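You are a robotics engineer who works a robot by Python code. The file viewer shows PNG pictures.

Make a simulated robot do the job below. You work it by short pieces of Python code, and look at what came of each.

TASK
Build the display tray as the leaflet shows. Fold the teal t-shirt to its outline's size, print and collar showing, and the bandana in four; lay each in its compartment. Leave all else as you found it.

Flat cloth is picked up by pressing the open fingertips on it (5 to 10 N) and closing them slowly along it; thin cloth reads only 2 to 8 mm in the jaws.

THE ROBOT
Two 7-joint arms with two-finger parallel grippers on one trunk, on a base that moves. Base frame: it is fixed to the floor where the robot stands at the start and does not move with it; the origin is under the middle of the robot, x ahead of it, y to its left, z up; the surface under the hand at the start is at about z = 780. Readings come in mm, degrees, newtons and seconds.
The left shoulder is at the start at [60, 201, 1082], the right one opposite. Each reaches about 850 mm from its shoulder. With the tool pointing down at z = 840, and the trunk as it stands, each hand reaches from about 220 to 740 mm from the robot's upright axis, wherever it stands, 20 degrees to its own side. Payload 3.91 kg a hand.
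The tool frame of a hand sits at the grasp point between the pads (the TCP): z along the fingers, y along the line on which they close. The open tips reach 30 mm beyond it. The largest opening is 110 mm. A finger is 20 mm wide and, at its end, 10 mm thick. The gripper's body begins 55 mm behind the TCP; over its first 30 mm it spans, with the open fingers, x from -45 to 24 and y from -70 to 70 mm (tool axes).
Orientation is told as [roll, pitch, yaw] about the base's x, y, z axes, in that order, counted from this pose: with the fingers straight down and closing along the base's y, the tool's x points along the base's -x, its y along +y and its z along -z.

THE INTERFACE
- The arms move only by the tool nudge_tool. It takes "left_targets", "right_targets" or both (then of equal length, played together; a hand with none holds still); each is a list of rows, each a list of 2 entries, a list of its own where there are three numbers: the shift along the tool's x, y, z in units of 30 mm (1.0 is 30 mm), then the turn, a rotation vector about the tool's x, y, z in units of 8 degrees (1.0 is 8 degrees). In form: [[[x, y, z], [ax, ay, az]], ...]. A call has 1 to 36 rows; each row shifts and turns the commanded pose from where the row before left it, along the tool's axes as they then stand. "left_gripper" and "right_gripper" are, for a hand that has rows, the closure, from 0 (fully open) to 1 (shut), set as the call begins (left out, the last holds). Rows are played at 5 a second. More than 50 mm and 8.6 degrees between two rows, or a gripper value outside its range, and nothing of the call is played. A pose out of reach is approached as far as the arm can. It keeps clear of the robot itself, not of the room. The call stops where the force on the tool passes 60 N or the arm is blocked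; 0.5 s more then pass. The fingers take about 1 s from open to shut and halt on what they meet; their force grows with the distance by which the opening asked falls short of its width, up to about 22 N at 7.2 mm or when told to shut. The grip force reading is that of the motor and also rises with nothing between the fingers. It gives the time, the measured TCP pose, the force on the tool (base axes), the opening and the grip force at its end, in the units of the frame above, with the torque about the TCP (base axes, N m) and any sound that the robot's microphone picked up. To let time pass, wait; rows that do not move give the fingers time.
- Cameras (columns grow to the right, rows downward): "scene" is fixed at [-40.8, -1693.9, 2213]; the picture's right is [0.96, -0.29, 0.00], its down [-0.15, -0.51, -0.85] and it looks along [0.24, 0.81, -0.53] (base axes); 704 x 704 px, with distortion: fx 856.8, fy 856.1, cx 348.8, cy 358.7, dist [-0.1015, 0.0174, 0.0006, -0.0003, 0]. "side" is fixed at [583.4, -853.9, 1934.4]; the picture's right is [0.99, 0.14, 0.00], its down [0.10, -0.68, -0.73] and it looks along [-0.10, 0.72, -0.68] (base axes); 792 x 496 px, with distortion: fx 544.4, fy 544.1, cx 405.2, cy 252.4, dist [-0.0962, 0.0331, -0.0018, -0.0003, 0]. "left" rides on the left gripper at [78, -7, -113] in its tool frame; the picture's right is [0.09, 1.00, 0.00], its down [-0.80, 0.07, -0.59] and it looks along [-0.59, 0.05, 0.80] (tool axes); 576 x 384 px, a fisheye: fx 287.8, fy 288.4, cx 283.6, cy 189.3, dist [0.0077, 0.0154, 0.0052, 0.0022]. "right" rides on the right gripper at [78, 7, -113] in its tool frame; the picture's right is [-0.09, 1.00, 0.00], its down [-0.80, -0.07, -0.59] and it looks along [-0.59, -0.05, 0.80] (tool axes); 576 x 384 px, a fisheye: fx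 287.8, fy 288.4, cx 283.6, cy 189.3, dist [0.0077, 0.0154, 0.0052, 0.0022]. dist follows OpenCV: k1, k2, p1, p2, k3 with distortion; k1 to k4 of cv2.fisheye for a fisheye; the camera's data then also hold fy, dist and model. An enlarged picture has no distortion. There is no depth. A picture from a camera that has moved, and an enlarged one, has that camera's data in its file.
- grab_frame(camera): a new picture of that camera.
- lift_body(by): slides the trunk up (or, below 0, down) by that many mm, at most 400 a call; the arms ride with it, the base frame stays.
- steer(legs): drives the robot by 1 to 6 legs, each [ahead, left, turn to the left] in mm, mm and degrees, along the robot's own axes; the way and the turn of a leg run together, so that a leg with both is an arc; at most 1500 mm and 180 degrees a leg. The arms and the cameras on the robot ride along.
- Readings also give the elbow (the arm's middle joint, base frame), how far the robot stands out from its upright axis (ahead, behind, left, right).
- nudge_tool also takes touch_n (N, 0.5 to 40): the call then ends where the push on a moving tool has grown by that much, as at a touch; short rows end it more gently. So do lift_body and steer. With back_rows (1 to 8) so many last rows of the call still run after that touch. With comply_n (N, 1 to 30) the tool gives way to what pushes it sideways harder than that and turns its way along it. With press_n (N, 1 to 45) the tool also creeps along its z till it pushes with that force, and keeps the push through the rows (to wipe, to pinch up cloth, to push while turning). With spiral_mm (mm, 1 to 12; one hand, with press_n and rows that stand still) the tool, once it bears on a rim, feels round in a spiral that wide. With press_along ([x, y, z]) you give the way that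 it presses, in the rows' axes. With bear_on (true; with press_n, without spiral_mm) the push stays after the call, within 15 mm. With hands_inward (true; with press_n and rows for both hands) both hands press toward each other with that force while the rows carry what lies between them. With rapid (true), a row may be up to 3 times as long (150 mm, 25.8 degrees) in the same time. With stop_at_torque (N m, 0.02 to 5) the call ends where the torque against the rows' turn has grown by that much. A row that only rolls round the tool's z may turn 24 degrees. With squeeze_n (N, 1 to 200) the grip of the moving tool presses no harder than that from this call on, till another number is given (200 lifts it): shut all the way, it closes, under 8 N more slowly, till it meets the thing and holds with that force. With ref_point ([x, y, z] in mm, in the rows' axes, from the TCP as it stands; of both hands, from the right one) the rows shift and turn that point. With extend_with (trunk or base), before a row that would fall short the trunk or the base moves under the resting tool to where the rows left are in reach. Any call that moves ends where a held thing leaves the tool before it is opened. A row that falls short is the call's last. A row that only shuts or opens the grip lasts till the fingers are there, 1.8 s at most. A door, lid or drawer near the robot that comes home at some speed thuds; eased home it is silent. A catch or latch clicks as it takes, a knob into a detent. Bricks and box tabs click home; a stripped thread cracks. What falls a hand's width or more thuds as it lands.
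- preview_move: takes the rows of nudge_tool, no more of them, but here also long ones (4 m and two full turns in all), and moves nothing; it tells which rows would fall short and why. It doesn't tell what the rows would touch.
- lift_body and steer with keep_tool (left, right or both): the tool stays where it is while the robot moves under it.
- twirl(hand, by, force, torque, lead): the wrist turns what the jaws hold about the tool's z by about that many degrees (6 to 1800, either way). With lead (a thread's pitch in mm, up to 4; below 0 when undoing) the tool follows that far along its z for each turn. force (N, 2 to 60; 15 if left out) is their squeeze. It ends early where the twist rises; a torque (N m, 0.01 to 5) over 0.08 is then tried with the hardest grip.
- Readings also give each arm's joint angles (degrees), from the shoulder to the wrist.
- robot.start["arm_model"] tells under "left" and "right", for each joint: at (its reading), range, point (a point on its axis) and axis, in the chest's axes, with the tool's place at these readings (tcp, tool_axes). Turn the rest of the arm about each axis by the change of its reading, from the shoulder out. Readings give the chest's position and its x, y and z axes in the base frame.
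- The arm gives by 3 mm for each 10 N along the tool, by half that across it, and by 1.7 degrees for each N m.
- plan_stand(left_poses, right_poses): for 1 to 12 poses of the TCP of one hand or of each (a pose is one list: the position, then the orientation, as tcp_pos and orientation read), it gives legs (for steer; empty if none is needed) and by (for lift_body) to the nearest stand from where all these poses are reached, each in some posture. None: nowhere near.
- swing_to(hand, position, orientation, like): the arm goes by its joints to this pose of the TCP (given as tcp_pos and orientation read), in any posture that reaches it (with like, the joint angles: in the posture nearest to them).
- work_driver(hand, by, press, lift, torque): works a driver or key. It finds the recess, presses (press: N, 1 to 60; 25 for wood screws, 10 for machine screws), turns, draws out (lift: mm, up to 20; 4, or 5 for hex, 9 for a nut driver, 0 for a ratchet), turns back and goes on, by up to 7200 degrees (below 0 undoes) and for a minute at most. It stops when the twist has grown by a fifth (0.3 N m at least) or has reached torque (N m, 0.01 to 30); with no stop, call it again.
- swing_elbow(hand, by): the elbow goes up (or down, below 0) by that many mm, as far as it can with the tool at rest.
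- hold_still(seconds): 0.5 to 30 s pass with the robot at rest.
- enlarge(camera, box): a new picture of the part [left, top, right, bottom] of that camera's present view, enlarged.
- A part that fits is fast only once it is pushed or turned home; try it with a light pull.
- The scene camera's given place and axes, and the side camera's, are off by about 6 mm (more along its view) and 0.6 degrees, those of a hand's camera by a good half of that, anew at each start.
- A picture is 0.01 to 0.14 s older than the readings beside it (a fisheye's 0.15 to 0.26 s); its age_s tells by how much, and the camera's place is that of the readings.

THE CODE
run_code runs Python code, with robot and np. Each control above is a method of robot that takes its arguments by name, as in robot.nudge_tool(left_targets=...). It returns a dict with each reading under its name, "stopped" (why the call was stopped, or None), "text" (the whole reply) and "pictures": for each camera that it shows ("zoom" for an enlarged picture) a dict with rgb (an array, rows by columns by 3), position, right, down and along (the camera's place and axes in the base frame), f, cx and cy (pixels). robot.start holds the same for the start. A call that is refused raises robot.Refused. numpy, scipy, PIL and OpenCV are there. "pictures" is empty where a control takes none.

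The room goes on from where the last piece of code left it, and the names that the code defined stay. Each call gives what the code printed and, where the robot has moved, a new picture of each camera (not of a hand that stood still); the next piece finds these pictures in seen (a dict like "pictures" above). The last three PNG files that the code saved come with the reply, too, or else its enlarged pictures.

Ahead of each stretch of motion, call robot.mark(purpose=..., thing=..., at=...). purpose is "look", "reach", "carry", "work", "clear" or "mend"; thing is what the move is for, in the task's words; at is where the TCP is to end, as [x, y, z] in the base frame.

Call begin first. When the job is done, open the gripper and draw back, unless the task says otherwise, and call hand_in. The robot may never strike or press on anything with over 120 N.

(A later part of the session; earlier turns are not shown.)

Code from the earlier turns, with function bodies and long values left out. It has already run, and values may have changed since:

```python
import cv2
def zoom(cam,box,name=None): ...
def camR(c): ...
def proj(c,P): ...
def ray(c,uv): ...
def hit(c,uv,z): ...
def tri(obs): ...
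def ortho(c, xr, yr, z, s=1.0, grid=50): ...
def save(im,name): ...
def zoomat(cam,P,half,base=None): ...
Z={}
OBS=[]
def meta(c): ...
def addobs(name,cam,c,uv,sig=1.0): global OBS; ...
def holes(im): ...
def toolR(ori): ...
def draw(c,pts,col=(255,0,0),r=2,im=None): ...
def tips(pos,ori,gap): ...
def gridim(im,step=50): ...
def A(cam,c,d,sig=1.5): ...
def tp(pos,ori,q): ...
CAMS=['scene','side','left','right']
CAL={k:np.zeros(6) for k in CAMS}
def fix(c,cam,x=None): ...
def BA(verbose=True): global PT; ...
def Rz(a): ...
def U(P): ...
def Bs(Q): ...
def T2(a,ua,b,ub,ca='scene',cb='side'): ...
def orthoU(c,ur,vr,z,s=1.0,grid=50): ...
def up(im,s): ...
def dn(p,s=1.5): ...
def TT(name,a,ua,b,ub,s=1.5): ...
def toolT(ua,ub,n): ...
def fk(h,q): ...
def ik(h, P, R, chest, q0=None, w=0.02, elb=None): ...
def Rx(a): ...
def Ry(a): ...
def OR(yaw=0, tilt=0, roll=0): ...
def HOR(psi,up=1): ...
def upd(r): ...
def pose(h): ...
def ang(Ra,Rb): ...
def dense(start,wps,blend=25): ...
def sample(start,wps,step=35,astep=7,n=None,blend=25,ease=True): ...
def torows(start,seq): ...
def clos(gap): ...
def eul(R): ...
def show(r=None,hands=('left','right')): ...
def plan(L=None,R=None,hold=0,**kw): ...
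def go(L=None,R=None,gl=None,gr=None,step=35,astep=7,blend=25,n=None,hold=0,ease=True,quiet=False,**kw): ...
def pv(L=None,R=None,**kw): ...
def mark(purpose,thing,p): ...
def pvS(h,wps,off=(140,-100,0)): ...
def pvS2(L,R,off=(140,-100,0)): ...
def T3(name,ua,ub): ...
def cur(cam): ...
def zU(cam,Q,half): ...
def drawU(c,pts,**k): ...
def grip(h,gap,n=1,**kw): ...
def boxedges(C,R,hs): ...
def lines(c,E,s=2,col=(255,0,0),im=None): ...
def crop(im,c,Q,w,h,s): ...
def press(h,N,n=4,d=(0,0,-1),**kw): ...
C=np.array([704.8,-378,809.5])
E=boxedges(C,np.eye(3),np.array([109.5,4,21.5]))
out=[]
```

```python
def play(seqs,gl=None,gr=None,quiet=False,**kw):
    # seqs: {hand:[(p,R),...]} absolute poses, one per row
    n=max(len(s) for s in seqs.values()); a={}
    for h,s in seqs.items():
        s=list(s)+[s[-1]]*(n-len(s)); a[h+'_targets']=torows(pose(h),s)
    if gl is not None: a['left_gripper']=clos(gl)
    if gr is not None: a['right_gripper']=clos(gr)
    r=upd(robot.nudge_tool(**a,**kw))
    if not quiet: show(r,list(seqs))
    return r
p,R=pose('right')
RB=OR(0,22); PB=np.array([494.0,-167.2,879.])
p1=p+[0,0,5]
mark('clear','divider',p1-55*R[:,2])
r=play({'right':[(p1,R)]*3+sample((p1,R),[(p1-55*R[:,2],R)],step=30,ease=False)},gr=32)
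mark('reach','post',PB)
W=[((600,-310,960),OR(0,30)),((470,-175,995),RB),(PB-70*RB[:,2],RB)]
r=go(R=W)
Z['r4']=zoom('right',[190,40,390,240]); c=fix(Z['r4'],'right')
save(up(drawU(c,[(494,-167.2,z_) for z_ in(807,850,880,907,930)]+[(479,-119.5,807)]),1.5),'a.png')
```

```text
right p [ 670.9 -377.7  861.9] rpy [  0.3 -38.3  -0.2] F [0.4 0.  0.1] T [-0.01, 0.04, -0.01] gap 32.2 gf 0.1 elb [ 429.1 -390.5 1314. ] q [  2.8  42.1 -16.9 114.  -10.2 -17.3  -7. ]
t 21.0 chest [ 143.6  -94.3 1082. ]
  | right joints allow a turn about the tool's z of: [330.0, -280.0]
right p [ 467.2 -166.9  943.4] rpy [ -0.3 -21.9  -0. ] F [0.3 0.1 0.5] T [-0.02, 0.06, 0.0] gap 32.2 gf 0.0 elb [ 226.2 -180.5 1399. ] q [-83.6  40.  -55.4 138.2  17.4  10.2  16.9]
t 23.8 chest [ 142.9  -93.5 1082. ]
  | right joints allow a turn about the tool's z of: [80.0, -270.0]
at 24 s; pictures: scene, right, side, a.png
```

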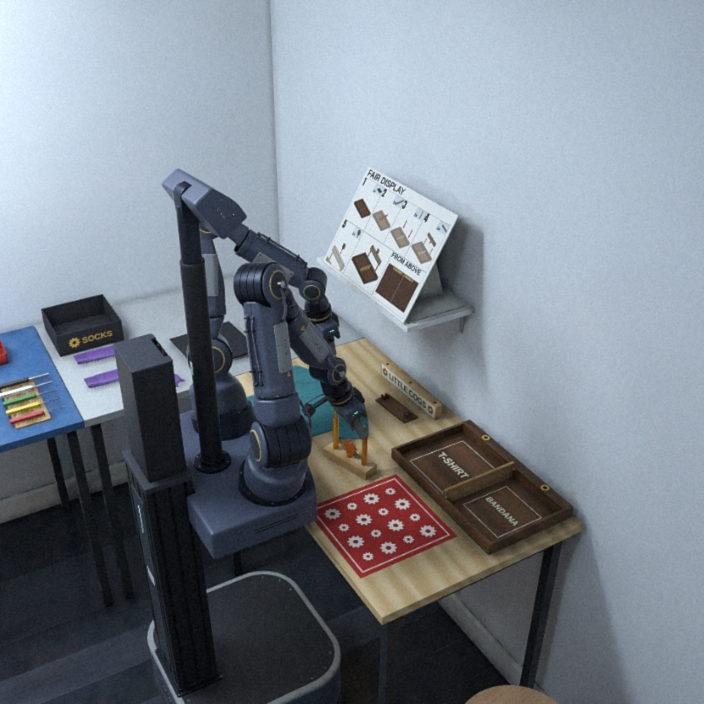

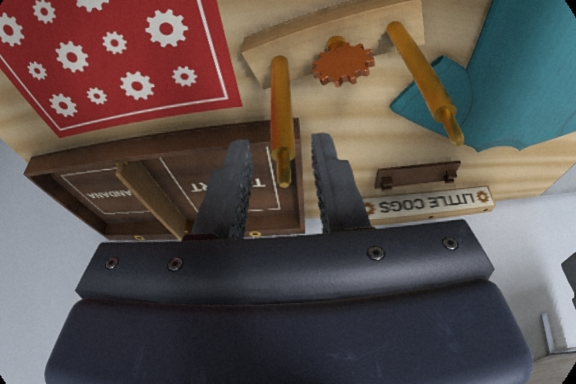

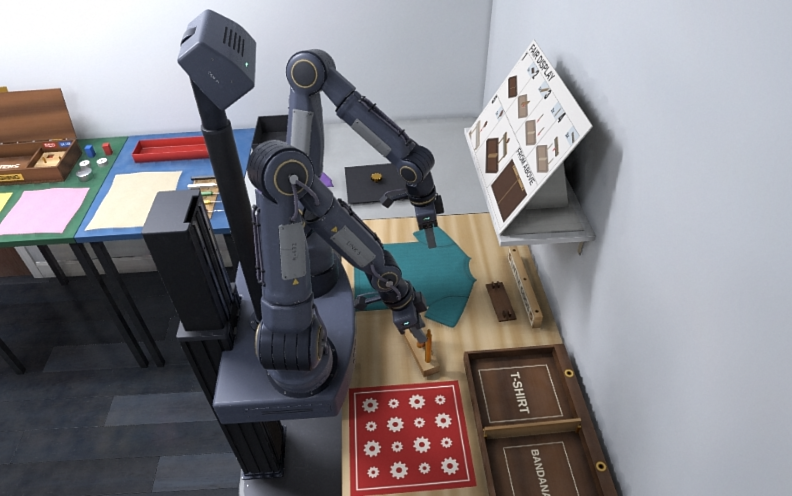

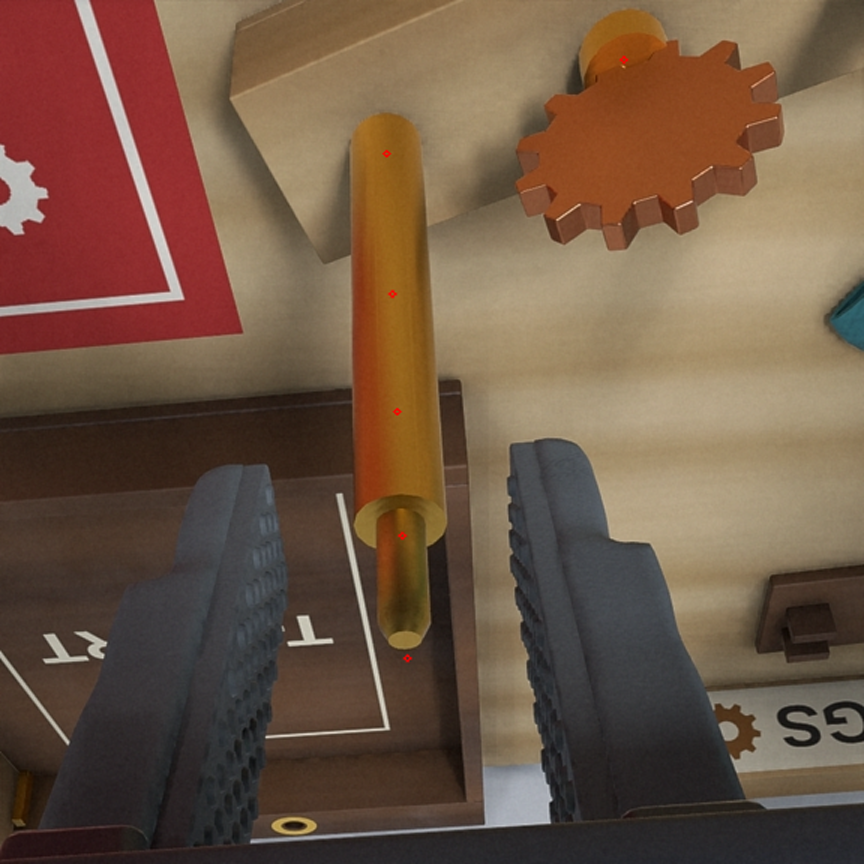

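```python
OBS=[o for o in OBS if o[0] not in('PA','PB','TR_fl','TR_fr','TR_br','K_l','K_r','C_r','C_l','SR_o')]
def Ad(cam,c,d,s,sig=1.0): A(cam,c,{k:dn(v,s) for k,v in d.items()},sig)
Ad('right',Z['r4'],dict(PBt=(404,639),PBs=(400,522),T_bl=(387,729),K_l=(293,825),BK_br=(326,263),BK_fr=(230,97)),1.5)
Ad('scene',Z['sc_rack'],dict(PBt=(710,331),PBs=(709,427),BK_fr=(723,941),BK_br=(871,840),BK_fl=(168,624)),1.5)
Ad('side',Z['si_rack'],dict(PBt=(883,461),PBs=(881,533),PAt=(686,107),BK_fr=(821,963),BK_br=(1014,895),BK_fl=(551,432)),2)
for nm,k,cn_,Q in[('K_l','sc_K','scene',(830.1,-244.0,816)),('K_l','si_Kl','side',(830.3,-243.7,816)),('K_r','sc_K','scene',(830.3,-483.4,816)),('K_r','si_Kr','side',(830.3,-483.7,816))]:
    addobs(nm,cn_,Z[k],proj(fix(Z[k],cn_),Bs(Q)),0.5)
A('right',Z['r2'],dict(T_fl=(437,169),T_fr=(171,191),T_br=(219,423),T_bl=(428,409),B_fl=(63,230),B_bl=(121,410)),1)
A('left',Z['l2'],dict(T_fl=(395,220),T_fr=(172,201),T_br=(319,385),T_bl=(482,397),B_fl=(90,217),B_bl=(229,364),K_r=(160,424)),1)
BA(False)
for k in CAMS: print(k,np.round(CAL[k],2).tolist())
for n in['PBt','PBs','K_l','K_r','T_bl','T_fl','H_m','H_l','H_r','BK_fr','g0']: print(n,U(PT[n]),[round(float(np.linalg.norm(np.cross(ray(fix(o[2],o[1]),o[3]),PT[n]-fix(o[2],o[1])['position']))),1) for o in OBS if o[0]==n])
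```

```text
scene [4.49, 1.61, -4.45, -0.06, -0.56, -0.21]
side [2.16, 0.46, 7.81, 0.14, 0.3, -0.32]
left [-5.32, 3.83, 6.61, -0.03, 0.18, 0.14]
right [0.84, -1.84, 5.36, 0.1, -0.12, -0.17]
PBt [ 494.1 -167.3  927.2] [0.4, 0.3, 0.3]
PBs [ 494.2 -167.3  904.5] [0.2, 0.1, 0.4]
K_l [ 831.9 -244.   812.2] [1.0, 0.1, 0.1]
K_r [ 831.7 -484.9  812.7] [0.1, 0.1, 0.5]
T_bl [ 793.2 -195.8  784.8] [0.7, 0.6, 1.0, 0.3, 0.2]
T_fl [ 620.2 -195.8  784.9] [0.2, 0.5, 0.1, 0.3, 0.3]
H_m [796.5  70.  822. ] [0.1, 0.1, 0.4]
H_l [793.6 189.7 822.4] [0.2, 0.3, 0.6, 0.8]
H_r [799.5 -50.3 822.1] [0.0, 0.0]
BK_fr [ 480.6 -197.4  804.1] [0.3, 0.3, 0.4, 0.4]
g0 [ 513.1 -433.7  777.4] [0.1, 0.0, 0.1, 0.3]
at 24 s; pictures: none, as the robot has not moved
```

```python
PB=np.array([494.1,-167.3,877.])
mark('reach','post',PB)
r=go(R=[(PB,RB)],step=22)
r=grip('right',0)
PgB,RgB=pose('right')
mark('carry','post',(831.7,-484.9,886))
r=go(R=[(PgB+[0,0,32],RgB)],step=10,touch_n=12)
```

```text
right p [ 494.6 -167.   877.4] rpy [ -0.  -22.    0.4] F [ 0.2 -0.1  0.1] T [0.02, 0.03, 0.01] gap 32.2 gf 0.0 elb [ 326.  -161.5 1367. ] q [-60.8  49.  -36.7 135.1  17.6  -5.5  14.8]
t 25.1 chest [ 143.3  -93.4 1082. ]
  | right joints allow a turn about the tool's z of: [230.0, -290.0]
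right p [ 494.2 -166.7  877.1] rpy [ -0.  -22.    0.4] F [0.3 0.  0.3] T [-0.0, 0.04, 0.01] gap 14.3 gf 21.9 elb [ 327.  -161.7 1367. ] q [-60.8  49.1 -36.6 135.2  17.6  -5.6  14.8]
t 26.1 chest [ 143.2  -93.4 1082. ]
  | left_mean force: [0.44, 0.45, -0.03]
  | right_mean force: [0.24, 0.09, 0.27]
  | right joints allow a turn about the tool's z of: [230.0, -290.0]
right p [ 494.1 -167.1  909.5] rpy [ -0.  -22.    0.4] F [ 0.2 -0.3 -0.6] T [0.03, 0.03, 0.03] gap 14.3 gf 22.7 elb [ 288.6 -172.3 1385. ] q [-68.4  44.2 -44.1 135.2  17.5   2.1  14.1]
t 28.1 chest [ 143.   -93.5 1082. ]
  | right joints allow a turn about the tool's z of: [220.0, -280.0]
at 28 s; pictures: scene, right, side
```

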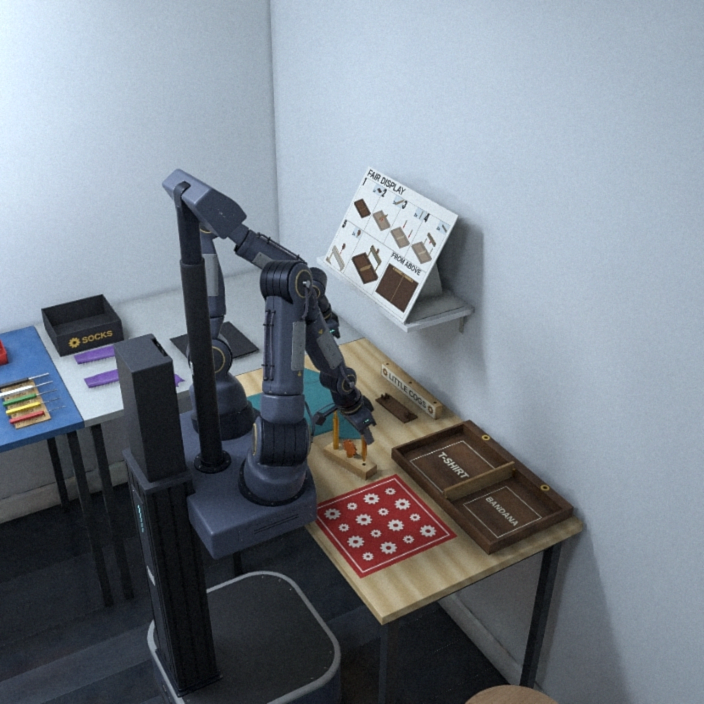

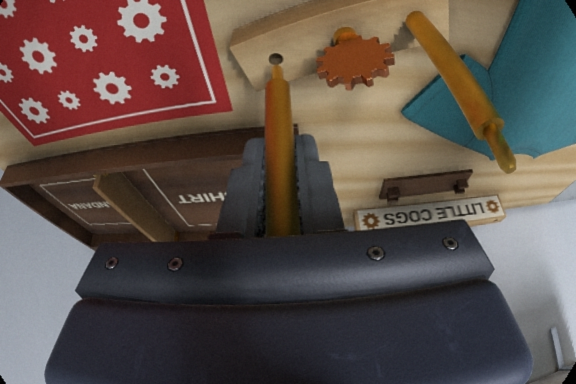

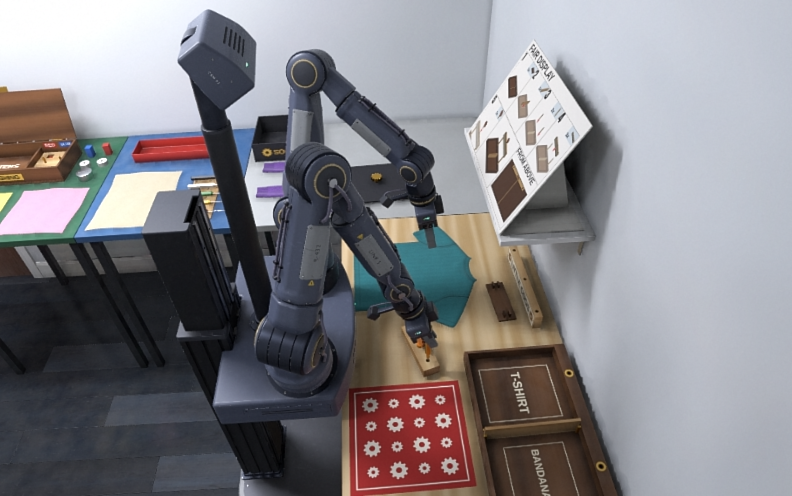

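```python
Z['r5']=zoom('right',[230,20,330,120]); refB=pose('right')
KR=np.array([831.7,-484.9,812.6]); KL=np.array([831.9,-244.0,812.4])
W=[((510,-185,950),RB),((780,-465,950),RB),((831.7,-484.9,935),RB),((831.7,-484.9,914),RB)]
pv(R=W)
r=go(R=W,hold=1,blend=20)
Z['r6']=zoom('right',[230,20,330,120])
Z['sc_p']=zU('scene',KR+[0,0,40],50); Z['si_p']=zU('side',KR+[0,0,40],66)
save(np.hstack([Z['r5']['rgb'],Z['r6']['rgb']]),'a.png')
save(up(Z['sc_p']['rgb'],1.5),'b.png'); save(up(Z['si_p']['rgb'],2),'c.png')
```

```text
16 rows: every row is in reach
right p [ 830.4 -486.4  913.5] rpy [  0.1 -21.9  -0. ] F [ 0.1 -0.  -0.6] T [0.0, 0.01, 0.01] gap 14.3 gf 21.6 elb [ 487.5 -386.6 1239. ] q [  6.7  58.1 -25.8  53.1  14.2  44.3 -27.1]
t 32.4 chest [ 144.   -94.5 1082.9]
  | right joints allow a turn about the tool's z of: [220.0, -170.0]
at 32 s; pictures: scene, right, side, a.png, b.png, c.png
```

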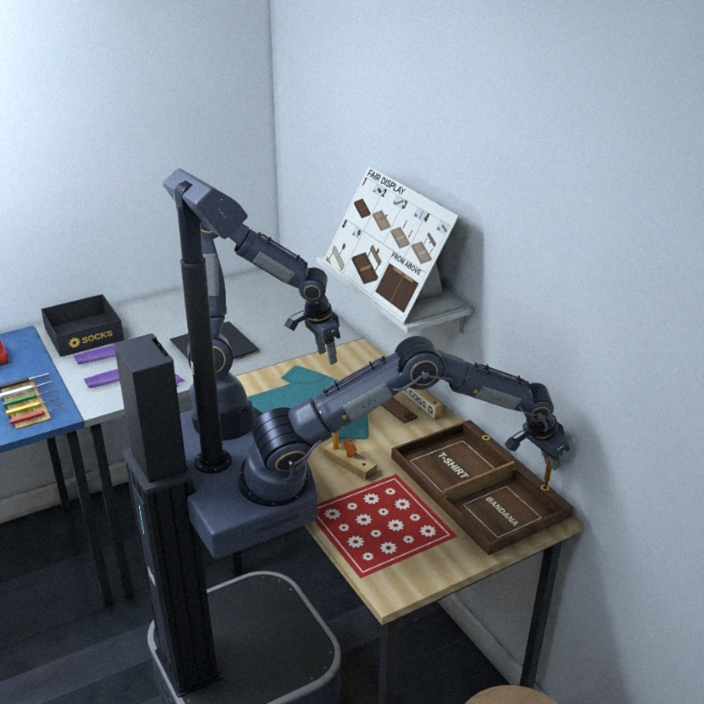

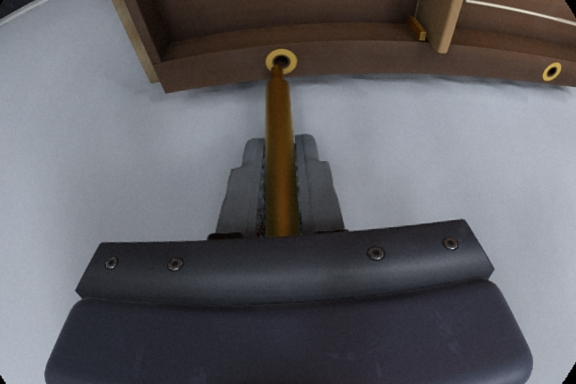

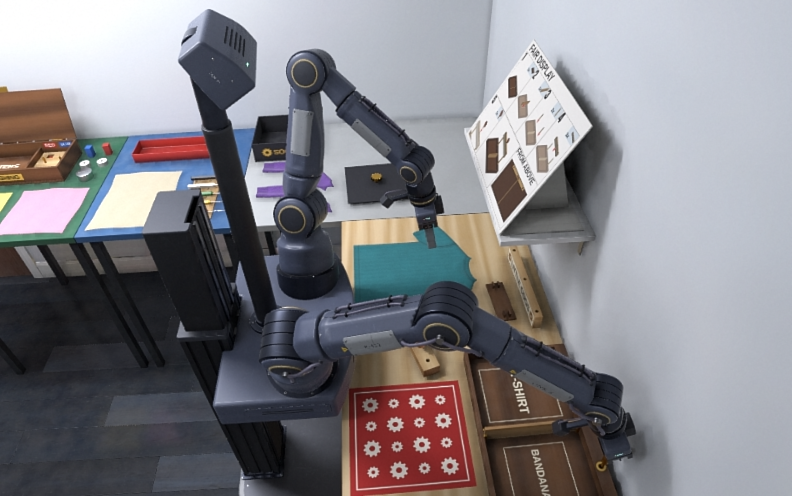

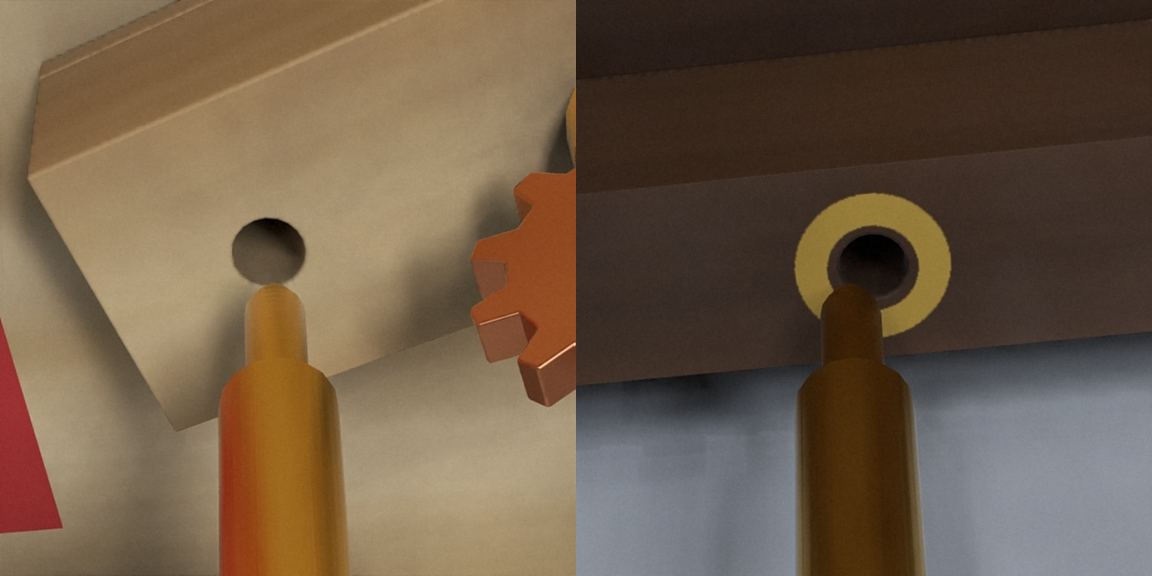

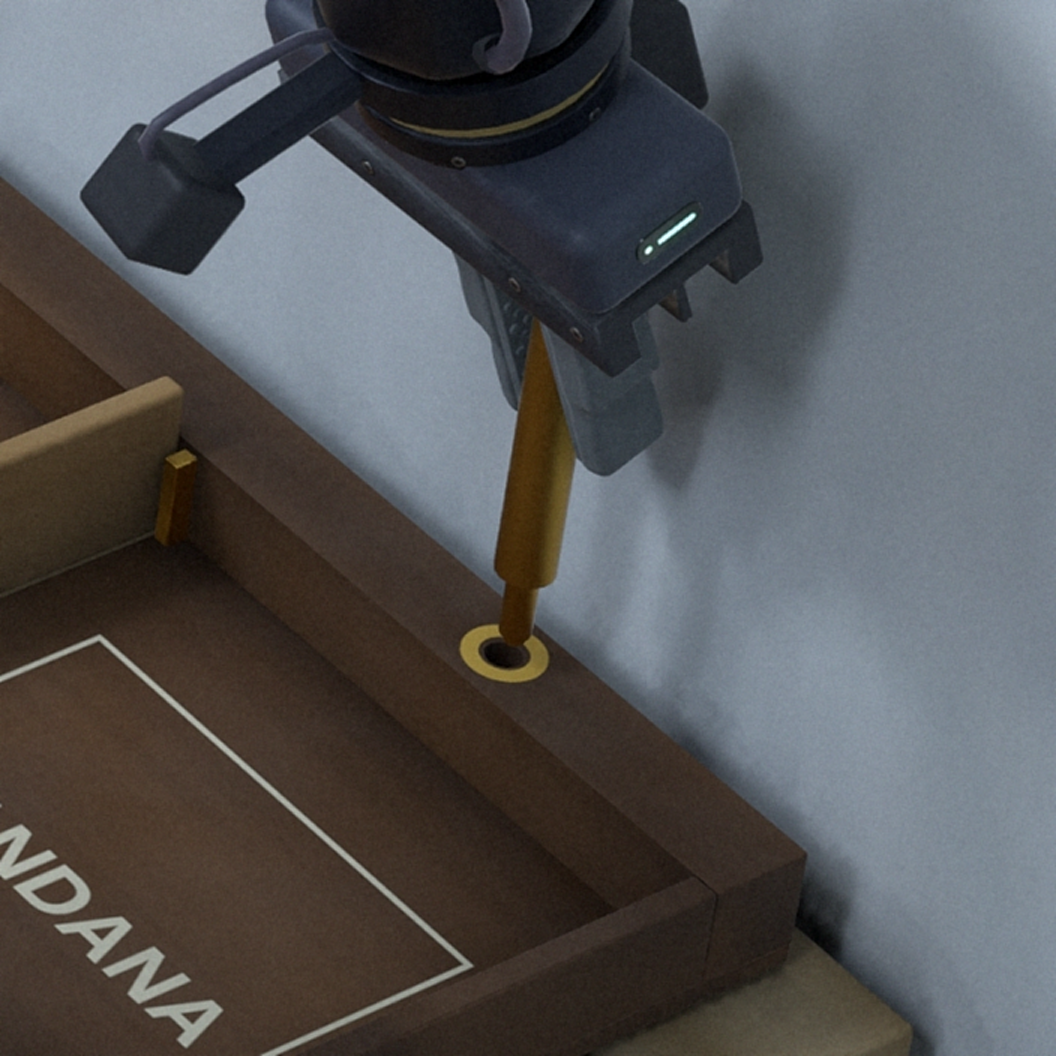

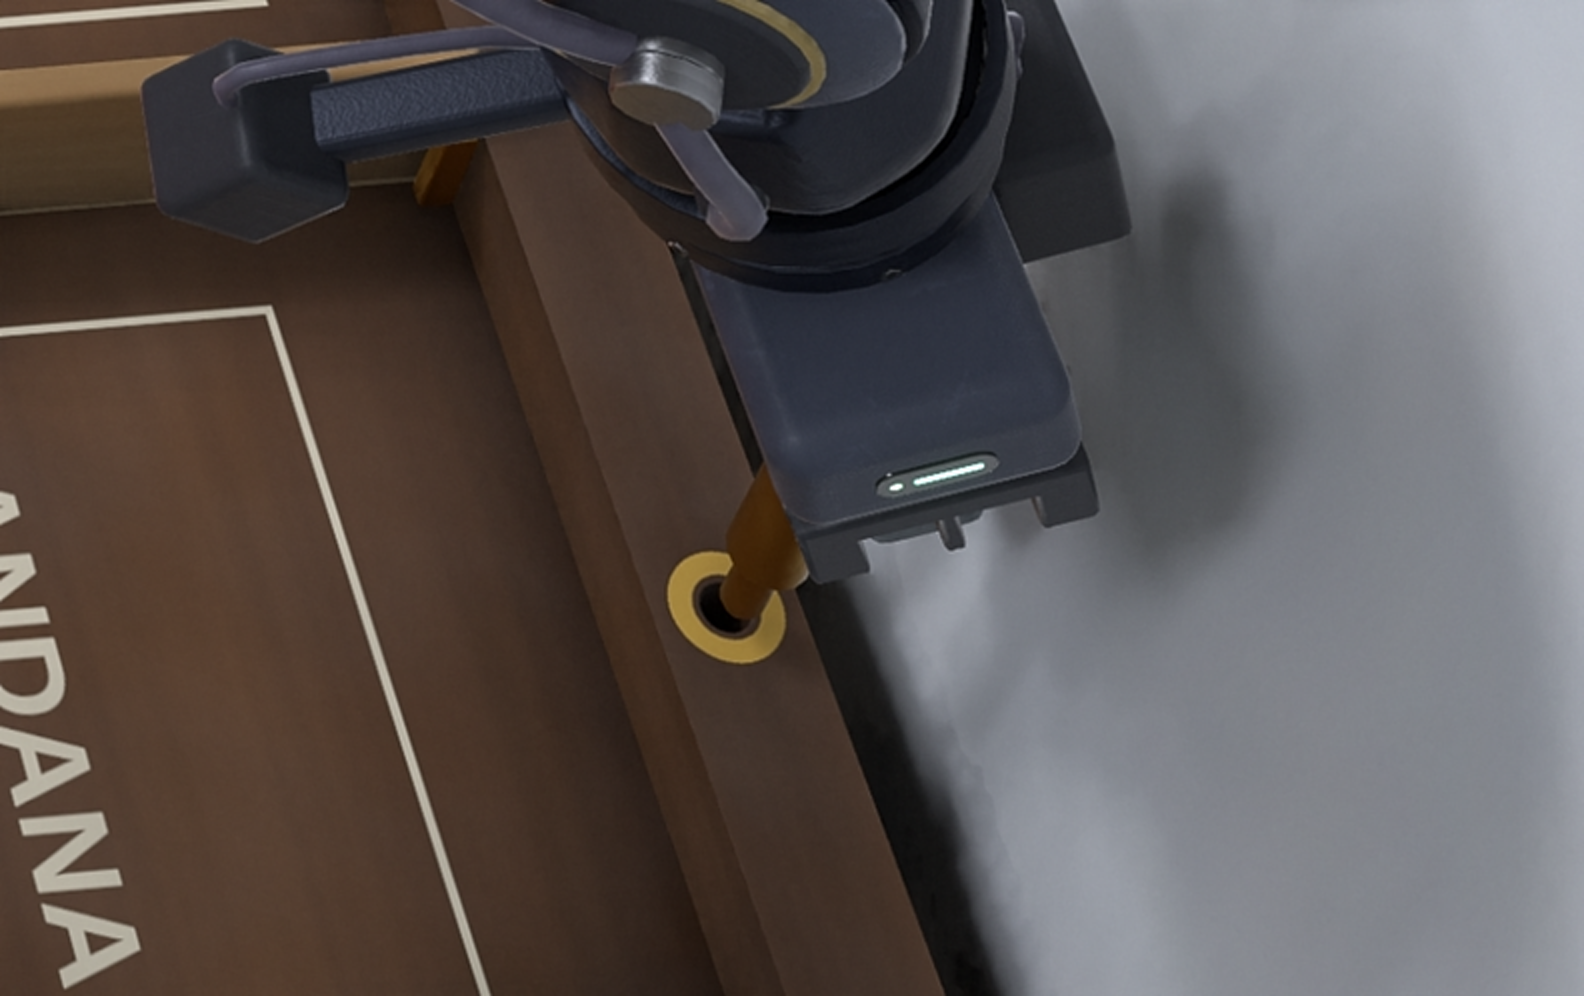

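```python
hb=U(hit(fix(Z['r5'],'right'),(268.5,251.5),804.3)); kr=U(hit(fix(Z['r6'],'right'),(297,265),812.6))
print('rack hole',hb,'tcp',refB[0],'socket',kr,'tcp',pose('right')[0])
P,res=tri([(fix(Z['r6'],'right'),(275.5,301)),(fix(Z['sc_p'],'scene'),dn((515,638))),(fix(Z['si_p'],'side'),dn((740,606),2))]); print('tip',U(P),res)
P,res=tri([(fix(Z['r6'],'right'),(297,265)),(fix(Z['sc_p'],'scene'),dn((505,653))),(fix(Z['si_p'],'side'),dn((726,607),2))]); print('socket',U(P),res)
```

```text
rack hole [ 495.2 -167.9  804.3] tcp [ 494.1 -167.1  909.5] socket [ 831.1 -483.1  812.6] tcp [ 830.4 -486.4  913.5]
tip [ 832.6 -486.7  817.9] [0.4 0.4 0.6]
socket [ 832.9 -483.5  810.5] [0.6 0.8 0.6]
at 32 s; pictures: none, as the robot has not moved
```

```python
p,R=pose('right')
r=go(R=[(p+[0.2,2.9,-2.5],R),(p+[0.2,2.9,-32],R)],step=4,blend=0,ease=False,touch_n=8)
```

```text
right p [ 830.7 -483.9  885.1] rpy [ -0.1 -22.2  -0. ] F [-0.3 -0.7  5.7] T [0.0, 0.09, 0.01] gap 14.3 gf 21.7 elb [ 494.4 -388.2 1226. ] q [  7.7  60.6 -24.9  53.6  14.5  40.9 -27.6]
t 34.5 chest [ 143.6  -94.2 1083.1]
  | right joints allow a turn about the tool's z of: [220.0, -170.0]
at 35 s; pictures: scene, right, side
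```

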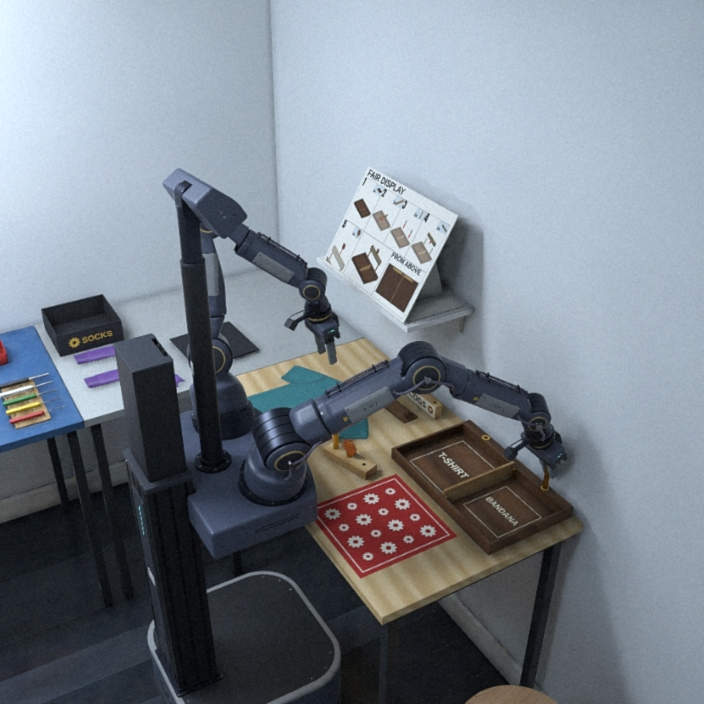

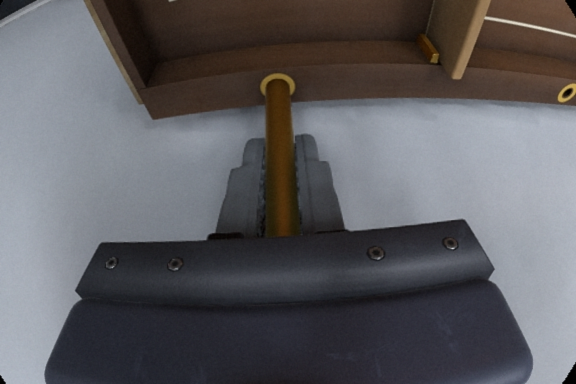

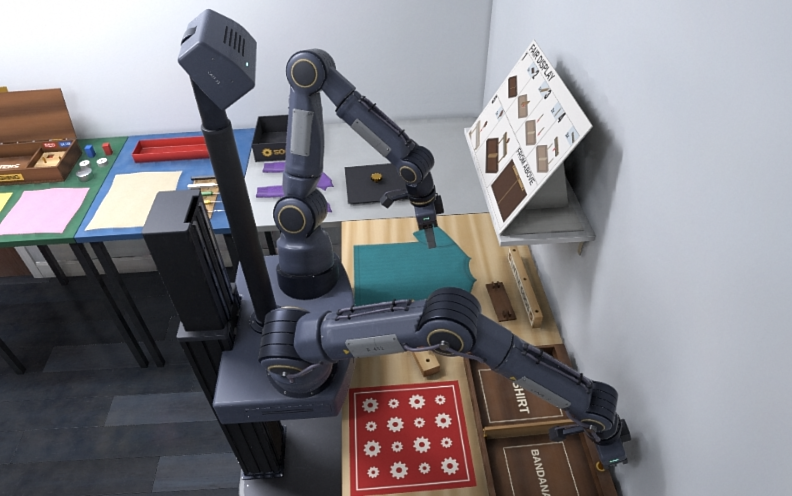

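```python
mark('work','post',pose('right')[0])
r=press('right',22,4)
Z['sc_p']=zU('scene',KR+[0,0,30],40); Z['r7']=zoom('right',[230,40,330,140])
save(np.hstack([Z['sc_p']['rgb'],cv2.resize(Z['r7']['rgb'],(704,704))]),'a.png')
```

```text
right p [ 831.8 -483.8  883.1] rpy [ -0.1 -22.6  -0. ] F [-1.2 -0.9 18.8] T [0.06, -0.0, 0.02] gap 14.6 gf 22.5 elb [ 496.1 -389.6 1223. ] q [  8.   61.1 -24.6  53.1  14.6  40.5 -27.7]
t 35.7 chest [ 142.5  -93.7 1083. ]
  | left_mean force: [0.48, 0.34, -0.34]
  | right_mean force: [-1.05, -1.41, 16.19]
  | right joints allow a turn about the tool's z of: [220.0, -170.0]
at 36 s; pictures: scene, side, a.png
```

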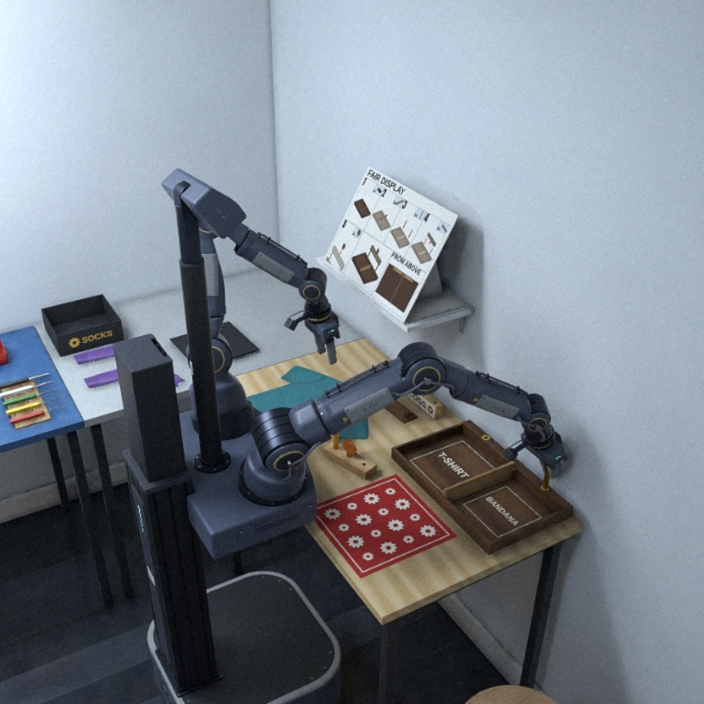

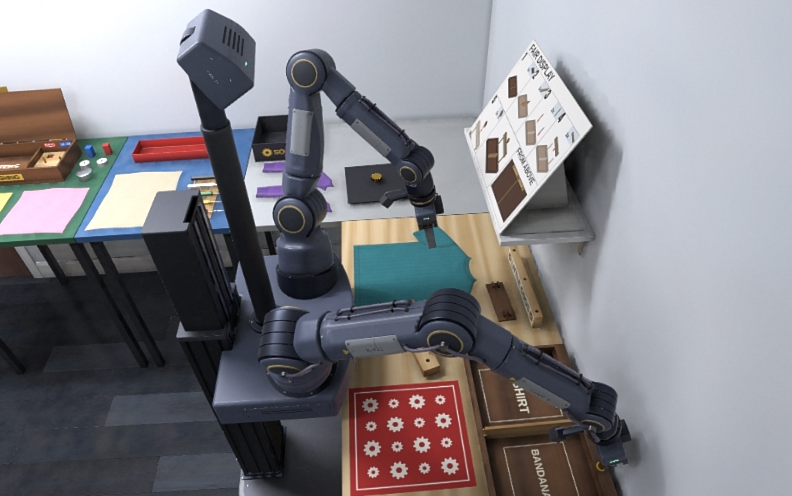

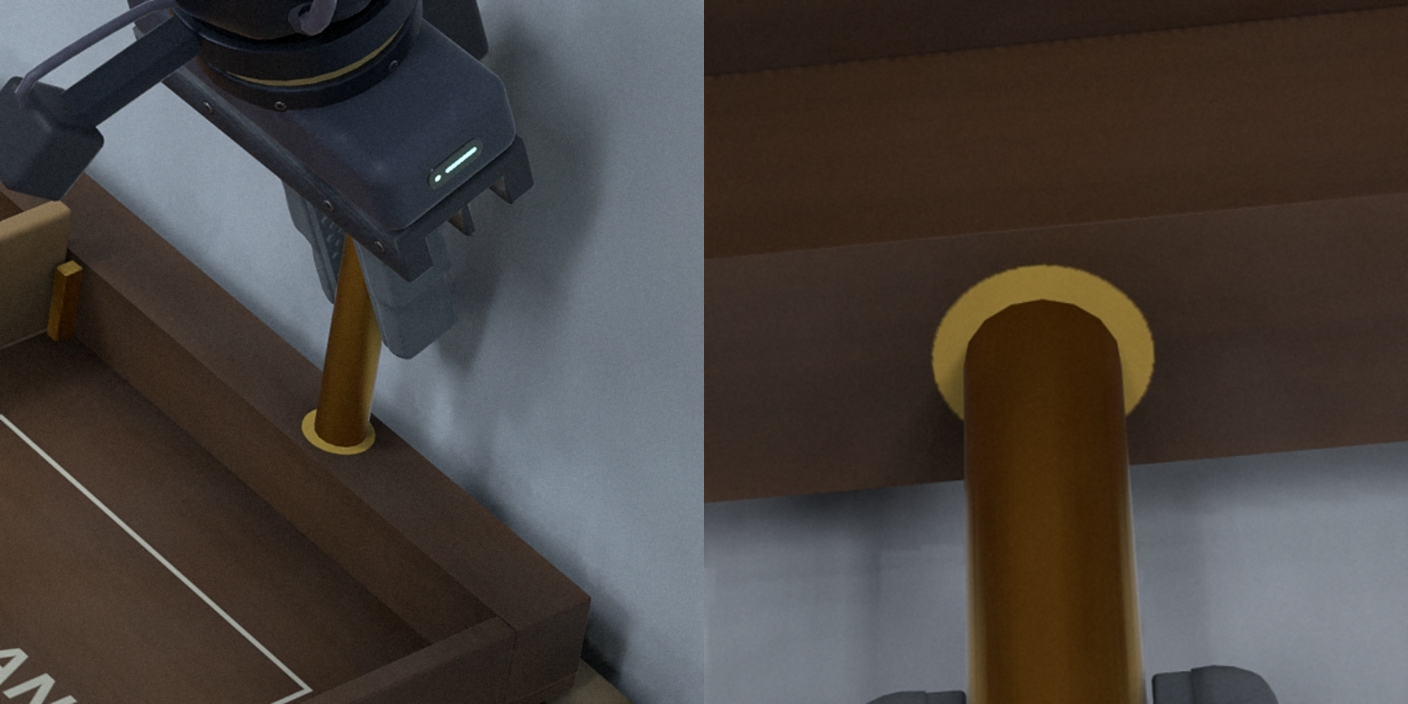

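```python
p,R=pose('right')
r=play({'right':[(p+[0,0,3.5],R),(p+[0,0,7],R),(p+[0,0,9],R),(p+[0,0,9],R),(p+[0,0,9],R)]})
Z['r8']=zoom('right',[230,40,330,140]); Z['sc_p2']=zU('scene',KR+[0,0,30],40)
save(np.hstack([Z['sc_p2']['rgb'],cv2.resize(Z['r8']['rgb'],(704,704))]),'a.png')
```

```text
right p [ 831.2 -483.6  883.1] rpy [ -0.  -22.3  -0. ] F [1.6 0.3 3.3] T [-0.01, -0.08, 0.0] gap 14.3 gf 21.4 elb [ 495.1 -389.4 1225. ] q [  7.8  60.7 -24.6  53.7  14.4  40.6 -27.6]
t 37.0 chest [ 144.   -94.4 1082.9]
  | left_mean force: [0.35, 0.42, -0.19]
  | right_mean force: [1.29, -0.11, 3.41]
  | right joints allow a turn about the tool's z of: [220.0, -170.0]
at 37 s; pictures: scene, side, a.png
```

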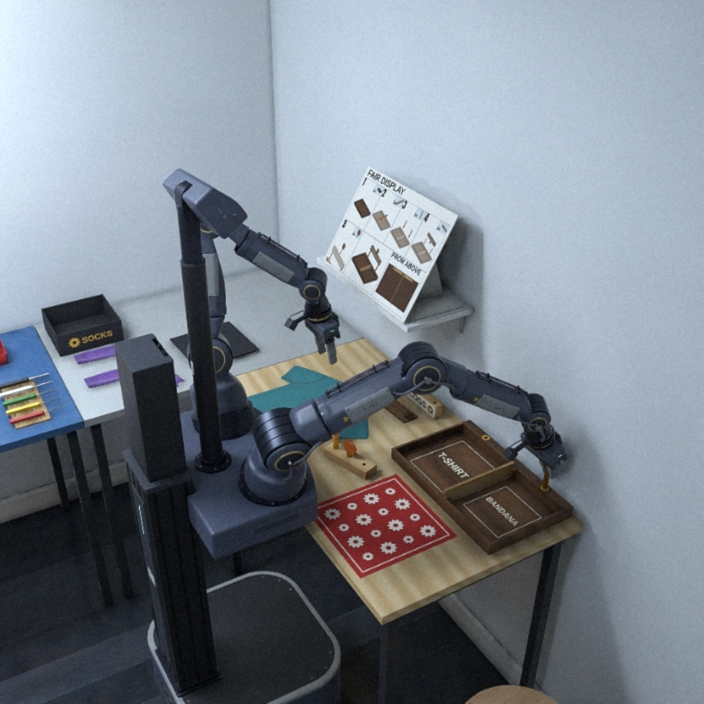

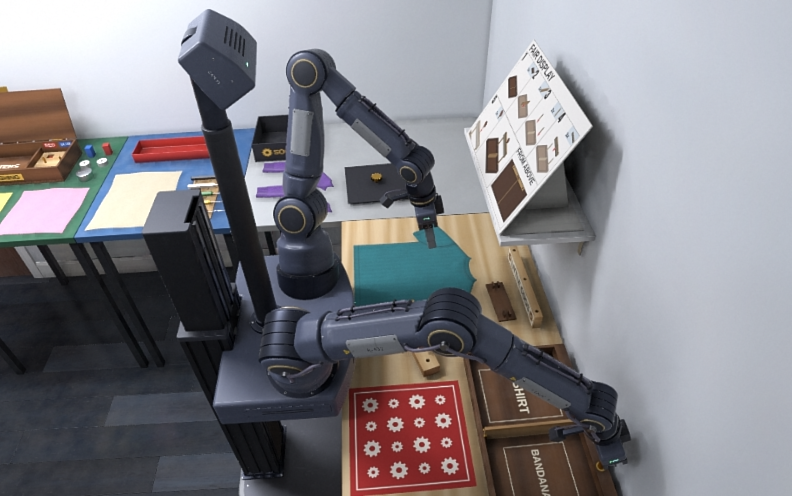

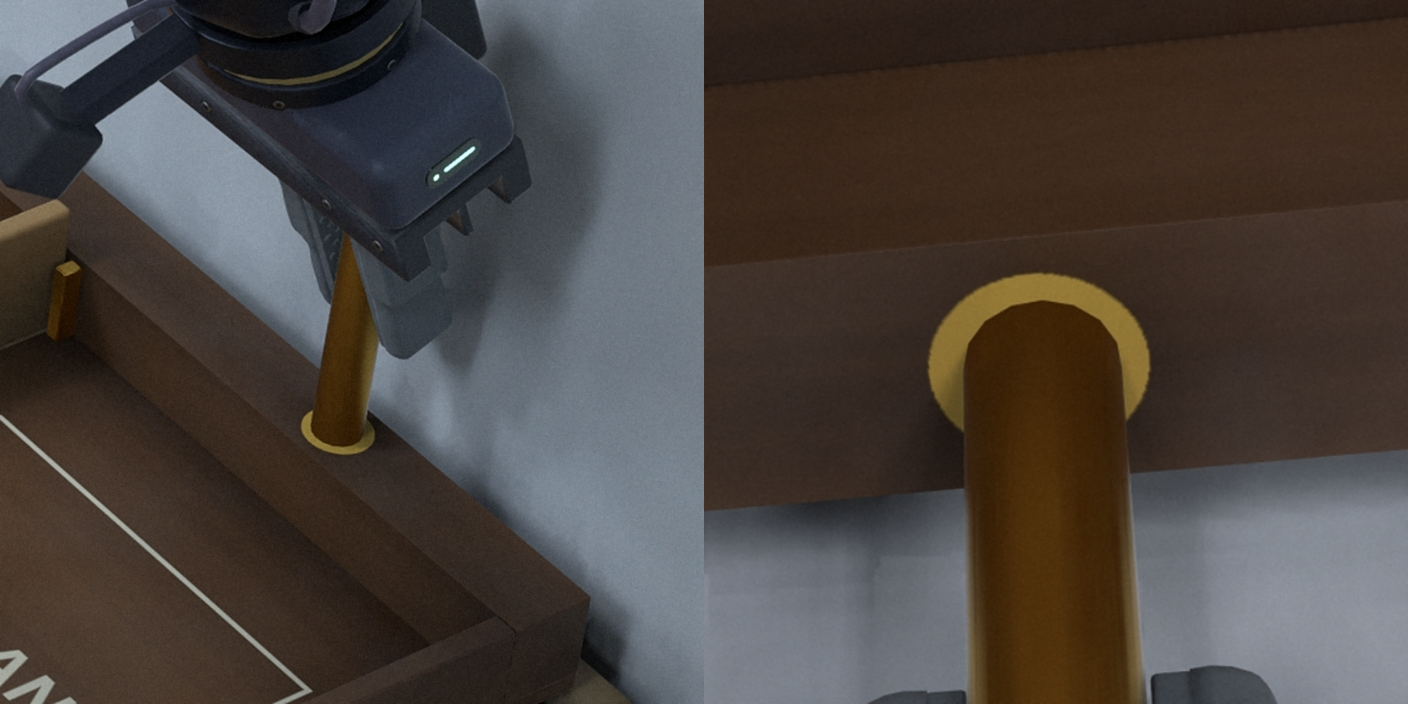

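```python
p,R=pose('right'); p1=p+[0,0,1.5]
RA=OR(15,22); PA=np.array([464.3,-71.3,877.])
mark('clear','post',p1-60*R[:,2]-[30,0,0])
r=play({'right':[(p1,R)]*3+sample((p1,R),[(p1-50*R[:,2],R),(p1-60*R[:,2]-[30,0,0],R)],step=30,ease=False,blend=10)},gr=32)
mark('reach','post',PA)
W=[((700,-430,975),RB),((450,-100,995),RA),(PA-105*RA[:,2],RA),(PA-70*RA[:,2],RA)]
pv(R=W)
r=go(R=W)
Z['r9']=zoom('right',[190,40,390,240]); c=fix(Z['r9'],'right')
save(up(drawU(c,[(464.3,-71.3,z_) for z_ in(804.3,850,880,904.5,927.2)]+[(479,-119.5,804.3)]),1.5),'a.png')
```

```text
right p [ 777.6 -483.   937.7] rpy [  0.3 -21.9  -0.1] F [0.1 0.2 0.1] T [-0.03, 0.02, 0.01] gap 32.5 gf 0.0 elb [ 449.8 -390.2 1293. ] q [  4.1  47.2 -25.6  69.9  12.3  38.5 -29.1]
t 38.7 chest [ 143.8  -94.5 1082.9]
  | right joints allow a turn about the tool's z of: [230.0, -180.0]
18 rows: every row is in reach
right p [441.4 -77.9 940.2] rpy [ -0.4 -22.1  15. ] F [ 0.2 -0.1  0.3] T [0.01, 0.03, 0.01] gap 32.5 gf 0.0 elb [ 214.3 -165.4 1395. ] q [-86.9  42.7 -41.8 132.9   6.2  11.   29.5]
t 43.2 chest [ 142.9  -93.3 1082.9]
  | right joints allow a turn about the tool's z of: [60.0, -270.0]
at 43 s; pictures: scene, right, side, a.png
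```

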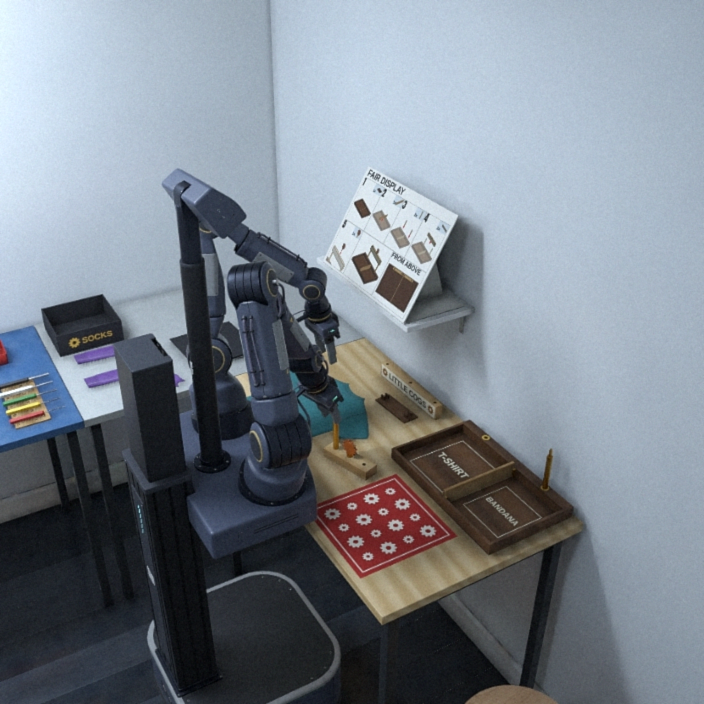

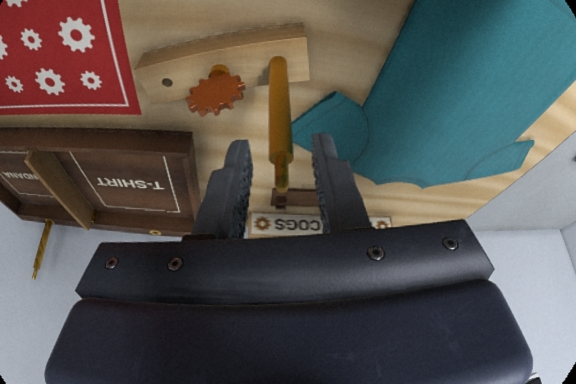

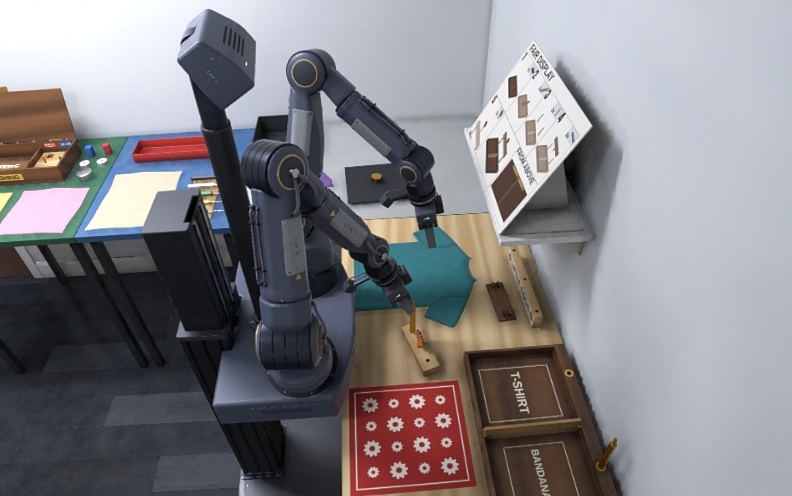

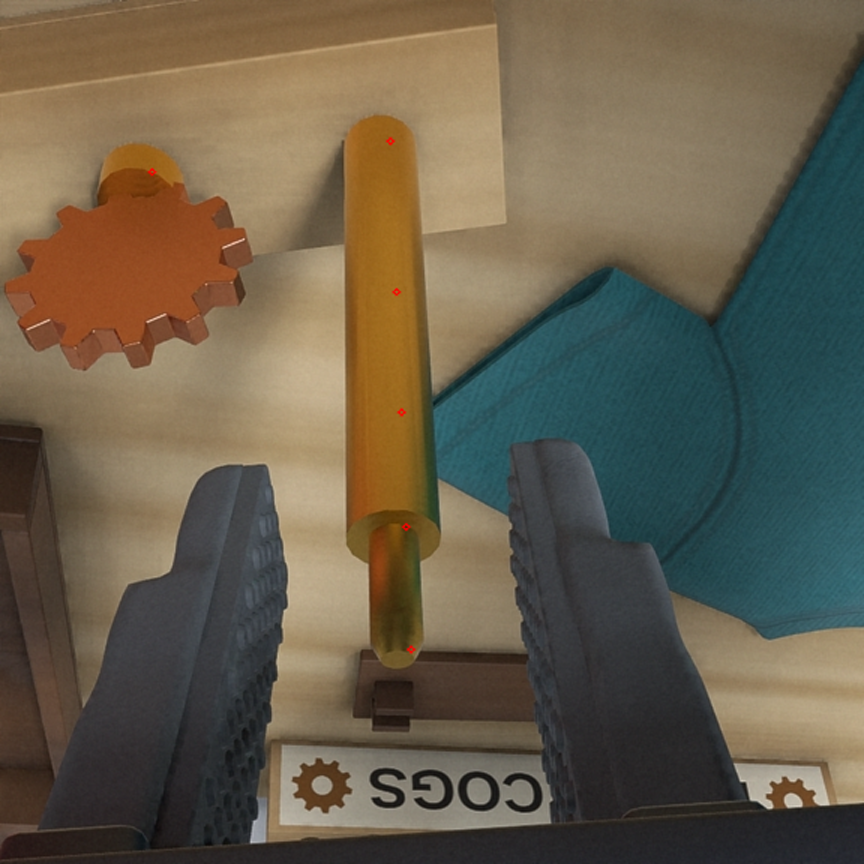

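```python
c=fix(Z['r9'],'right')
a1=U(hit(c,dn((397,659)),927.2)); a2=U(hit(c,dn((393,537)),904.5)); print(a1,a2)
PA=np.array([*((a1+a2)/2)[:2],877.])
r=go(R=[(PA,RA)],step=22)
r=grip('right',0)
PgA,RgA=pose('right')
mark('carry','post',(831.5,-243.5,886))
r=go(R=[(PgA+[0,0,32],RgA)],step=10,touch_n=12)
W=[((480,-80,950),RA),((780,-240,950),RB),((832.2,-243.2,935),RB),((832.2,-243.2,914),RB)]
pv(R=W)
```

```text
[467.4 -72.8 927.2] [467.3 -72.8 904.5]
right p [467.  -72.1 876.9] rpy [  0.2 -22.   14.7] F [-0.  -0.1  0.3] T [0.01, 0.01, 0.01] gap 32.5 gf 0.1 elb [ 283.8 -117.9 1359. ] q [-72.5  54.  -31.6 129.7   7.   -1.5  27.8]
t 44.6 chest [ 143.1  -93.2 1082.9]
  | right joints allow a turn about the tool's z of: [230.0, -290.0]
right p [467.6 -72.2 877.4] rpy [  0.1 -21.9  14.7] F [-0.1 -0.3  0.4] T [0.03, 0.0, 0.01] gap 14.6 gf 21.6 elb [ 284.5 -119.1 1360. ] q [-72.4  53.9 -31.6 129.6   6.9  -1.3  27.8]
t 45.3 chest [ 143.   -93.3 1082.9]
  | left_mean force: [-0.1, 0.2, -0.07]
  | right_mean force: [0.0, -0.19, 0.39]
  | right joints allow a turn about the tool's z of: [230.0, -290.0]
right p [467.3 -72.5 908.9] rpy [  0.1 -22.   14.7] F [ 0.   0.  -0.7] T [-0.0, -0.01, 0.02] gap 14.3 gf 21.9 elb [ 260.9 -141.3 1378. ] q [-76.5  48.3 -35.5 129.6   6.3   5.   27.2]
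t 47.4 chest [ 143.   -93.3 1082.9]
  | right joints allow a turn about the tool's z of: [150.0, -280.0]
15 rows: every row is in reach
at 47 s; pictures: scene, right, side
```

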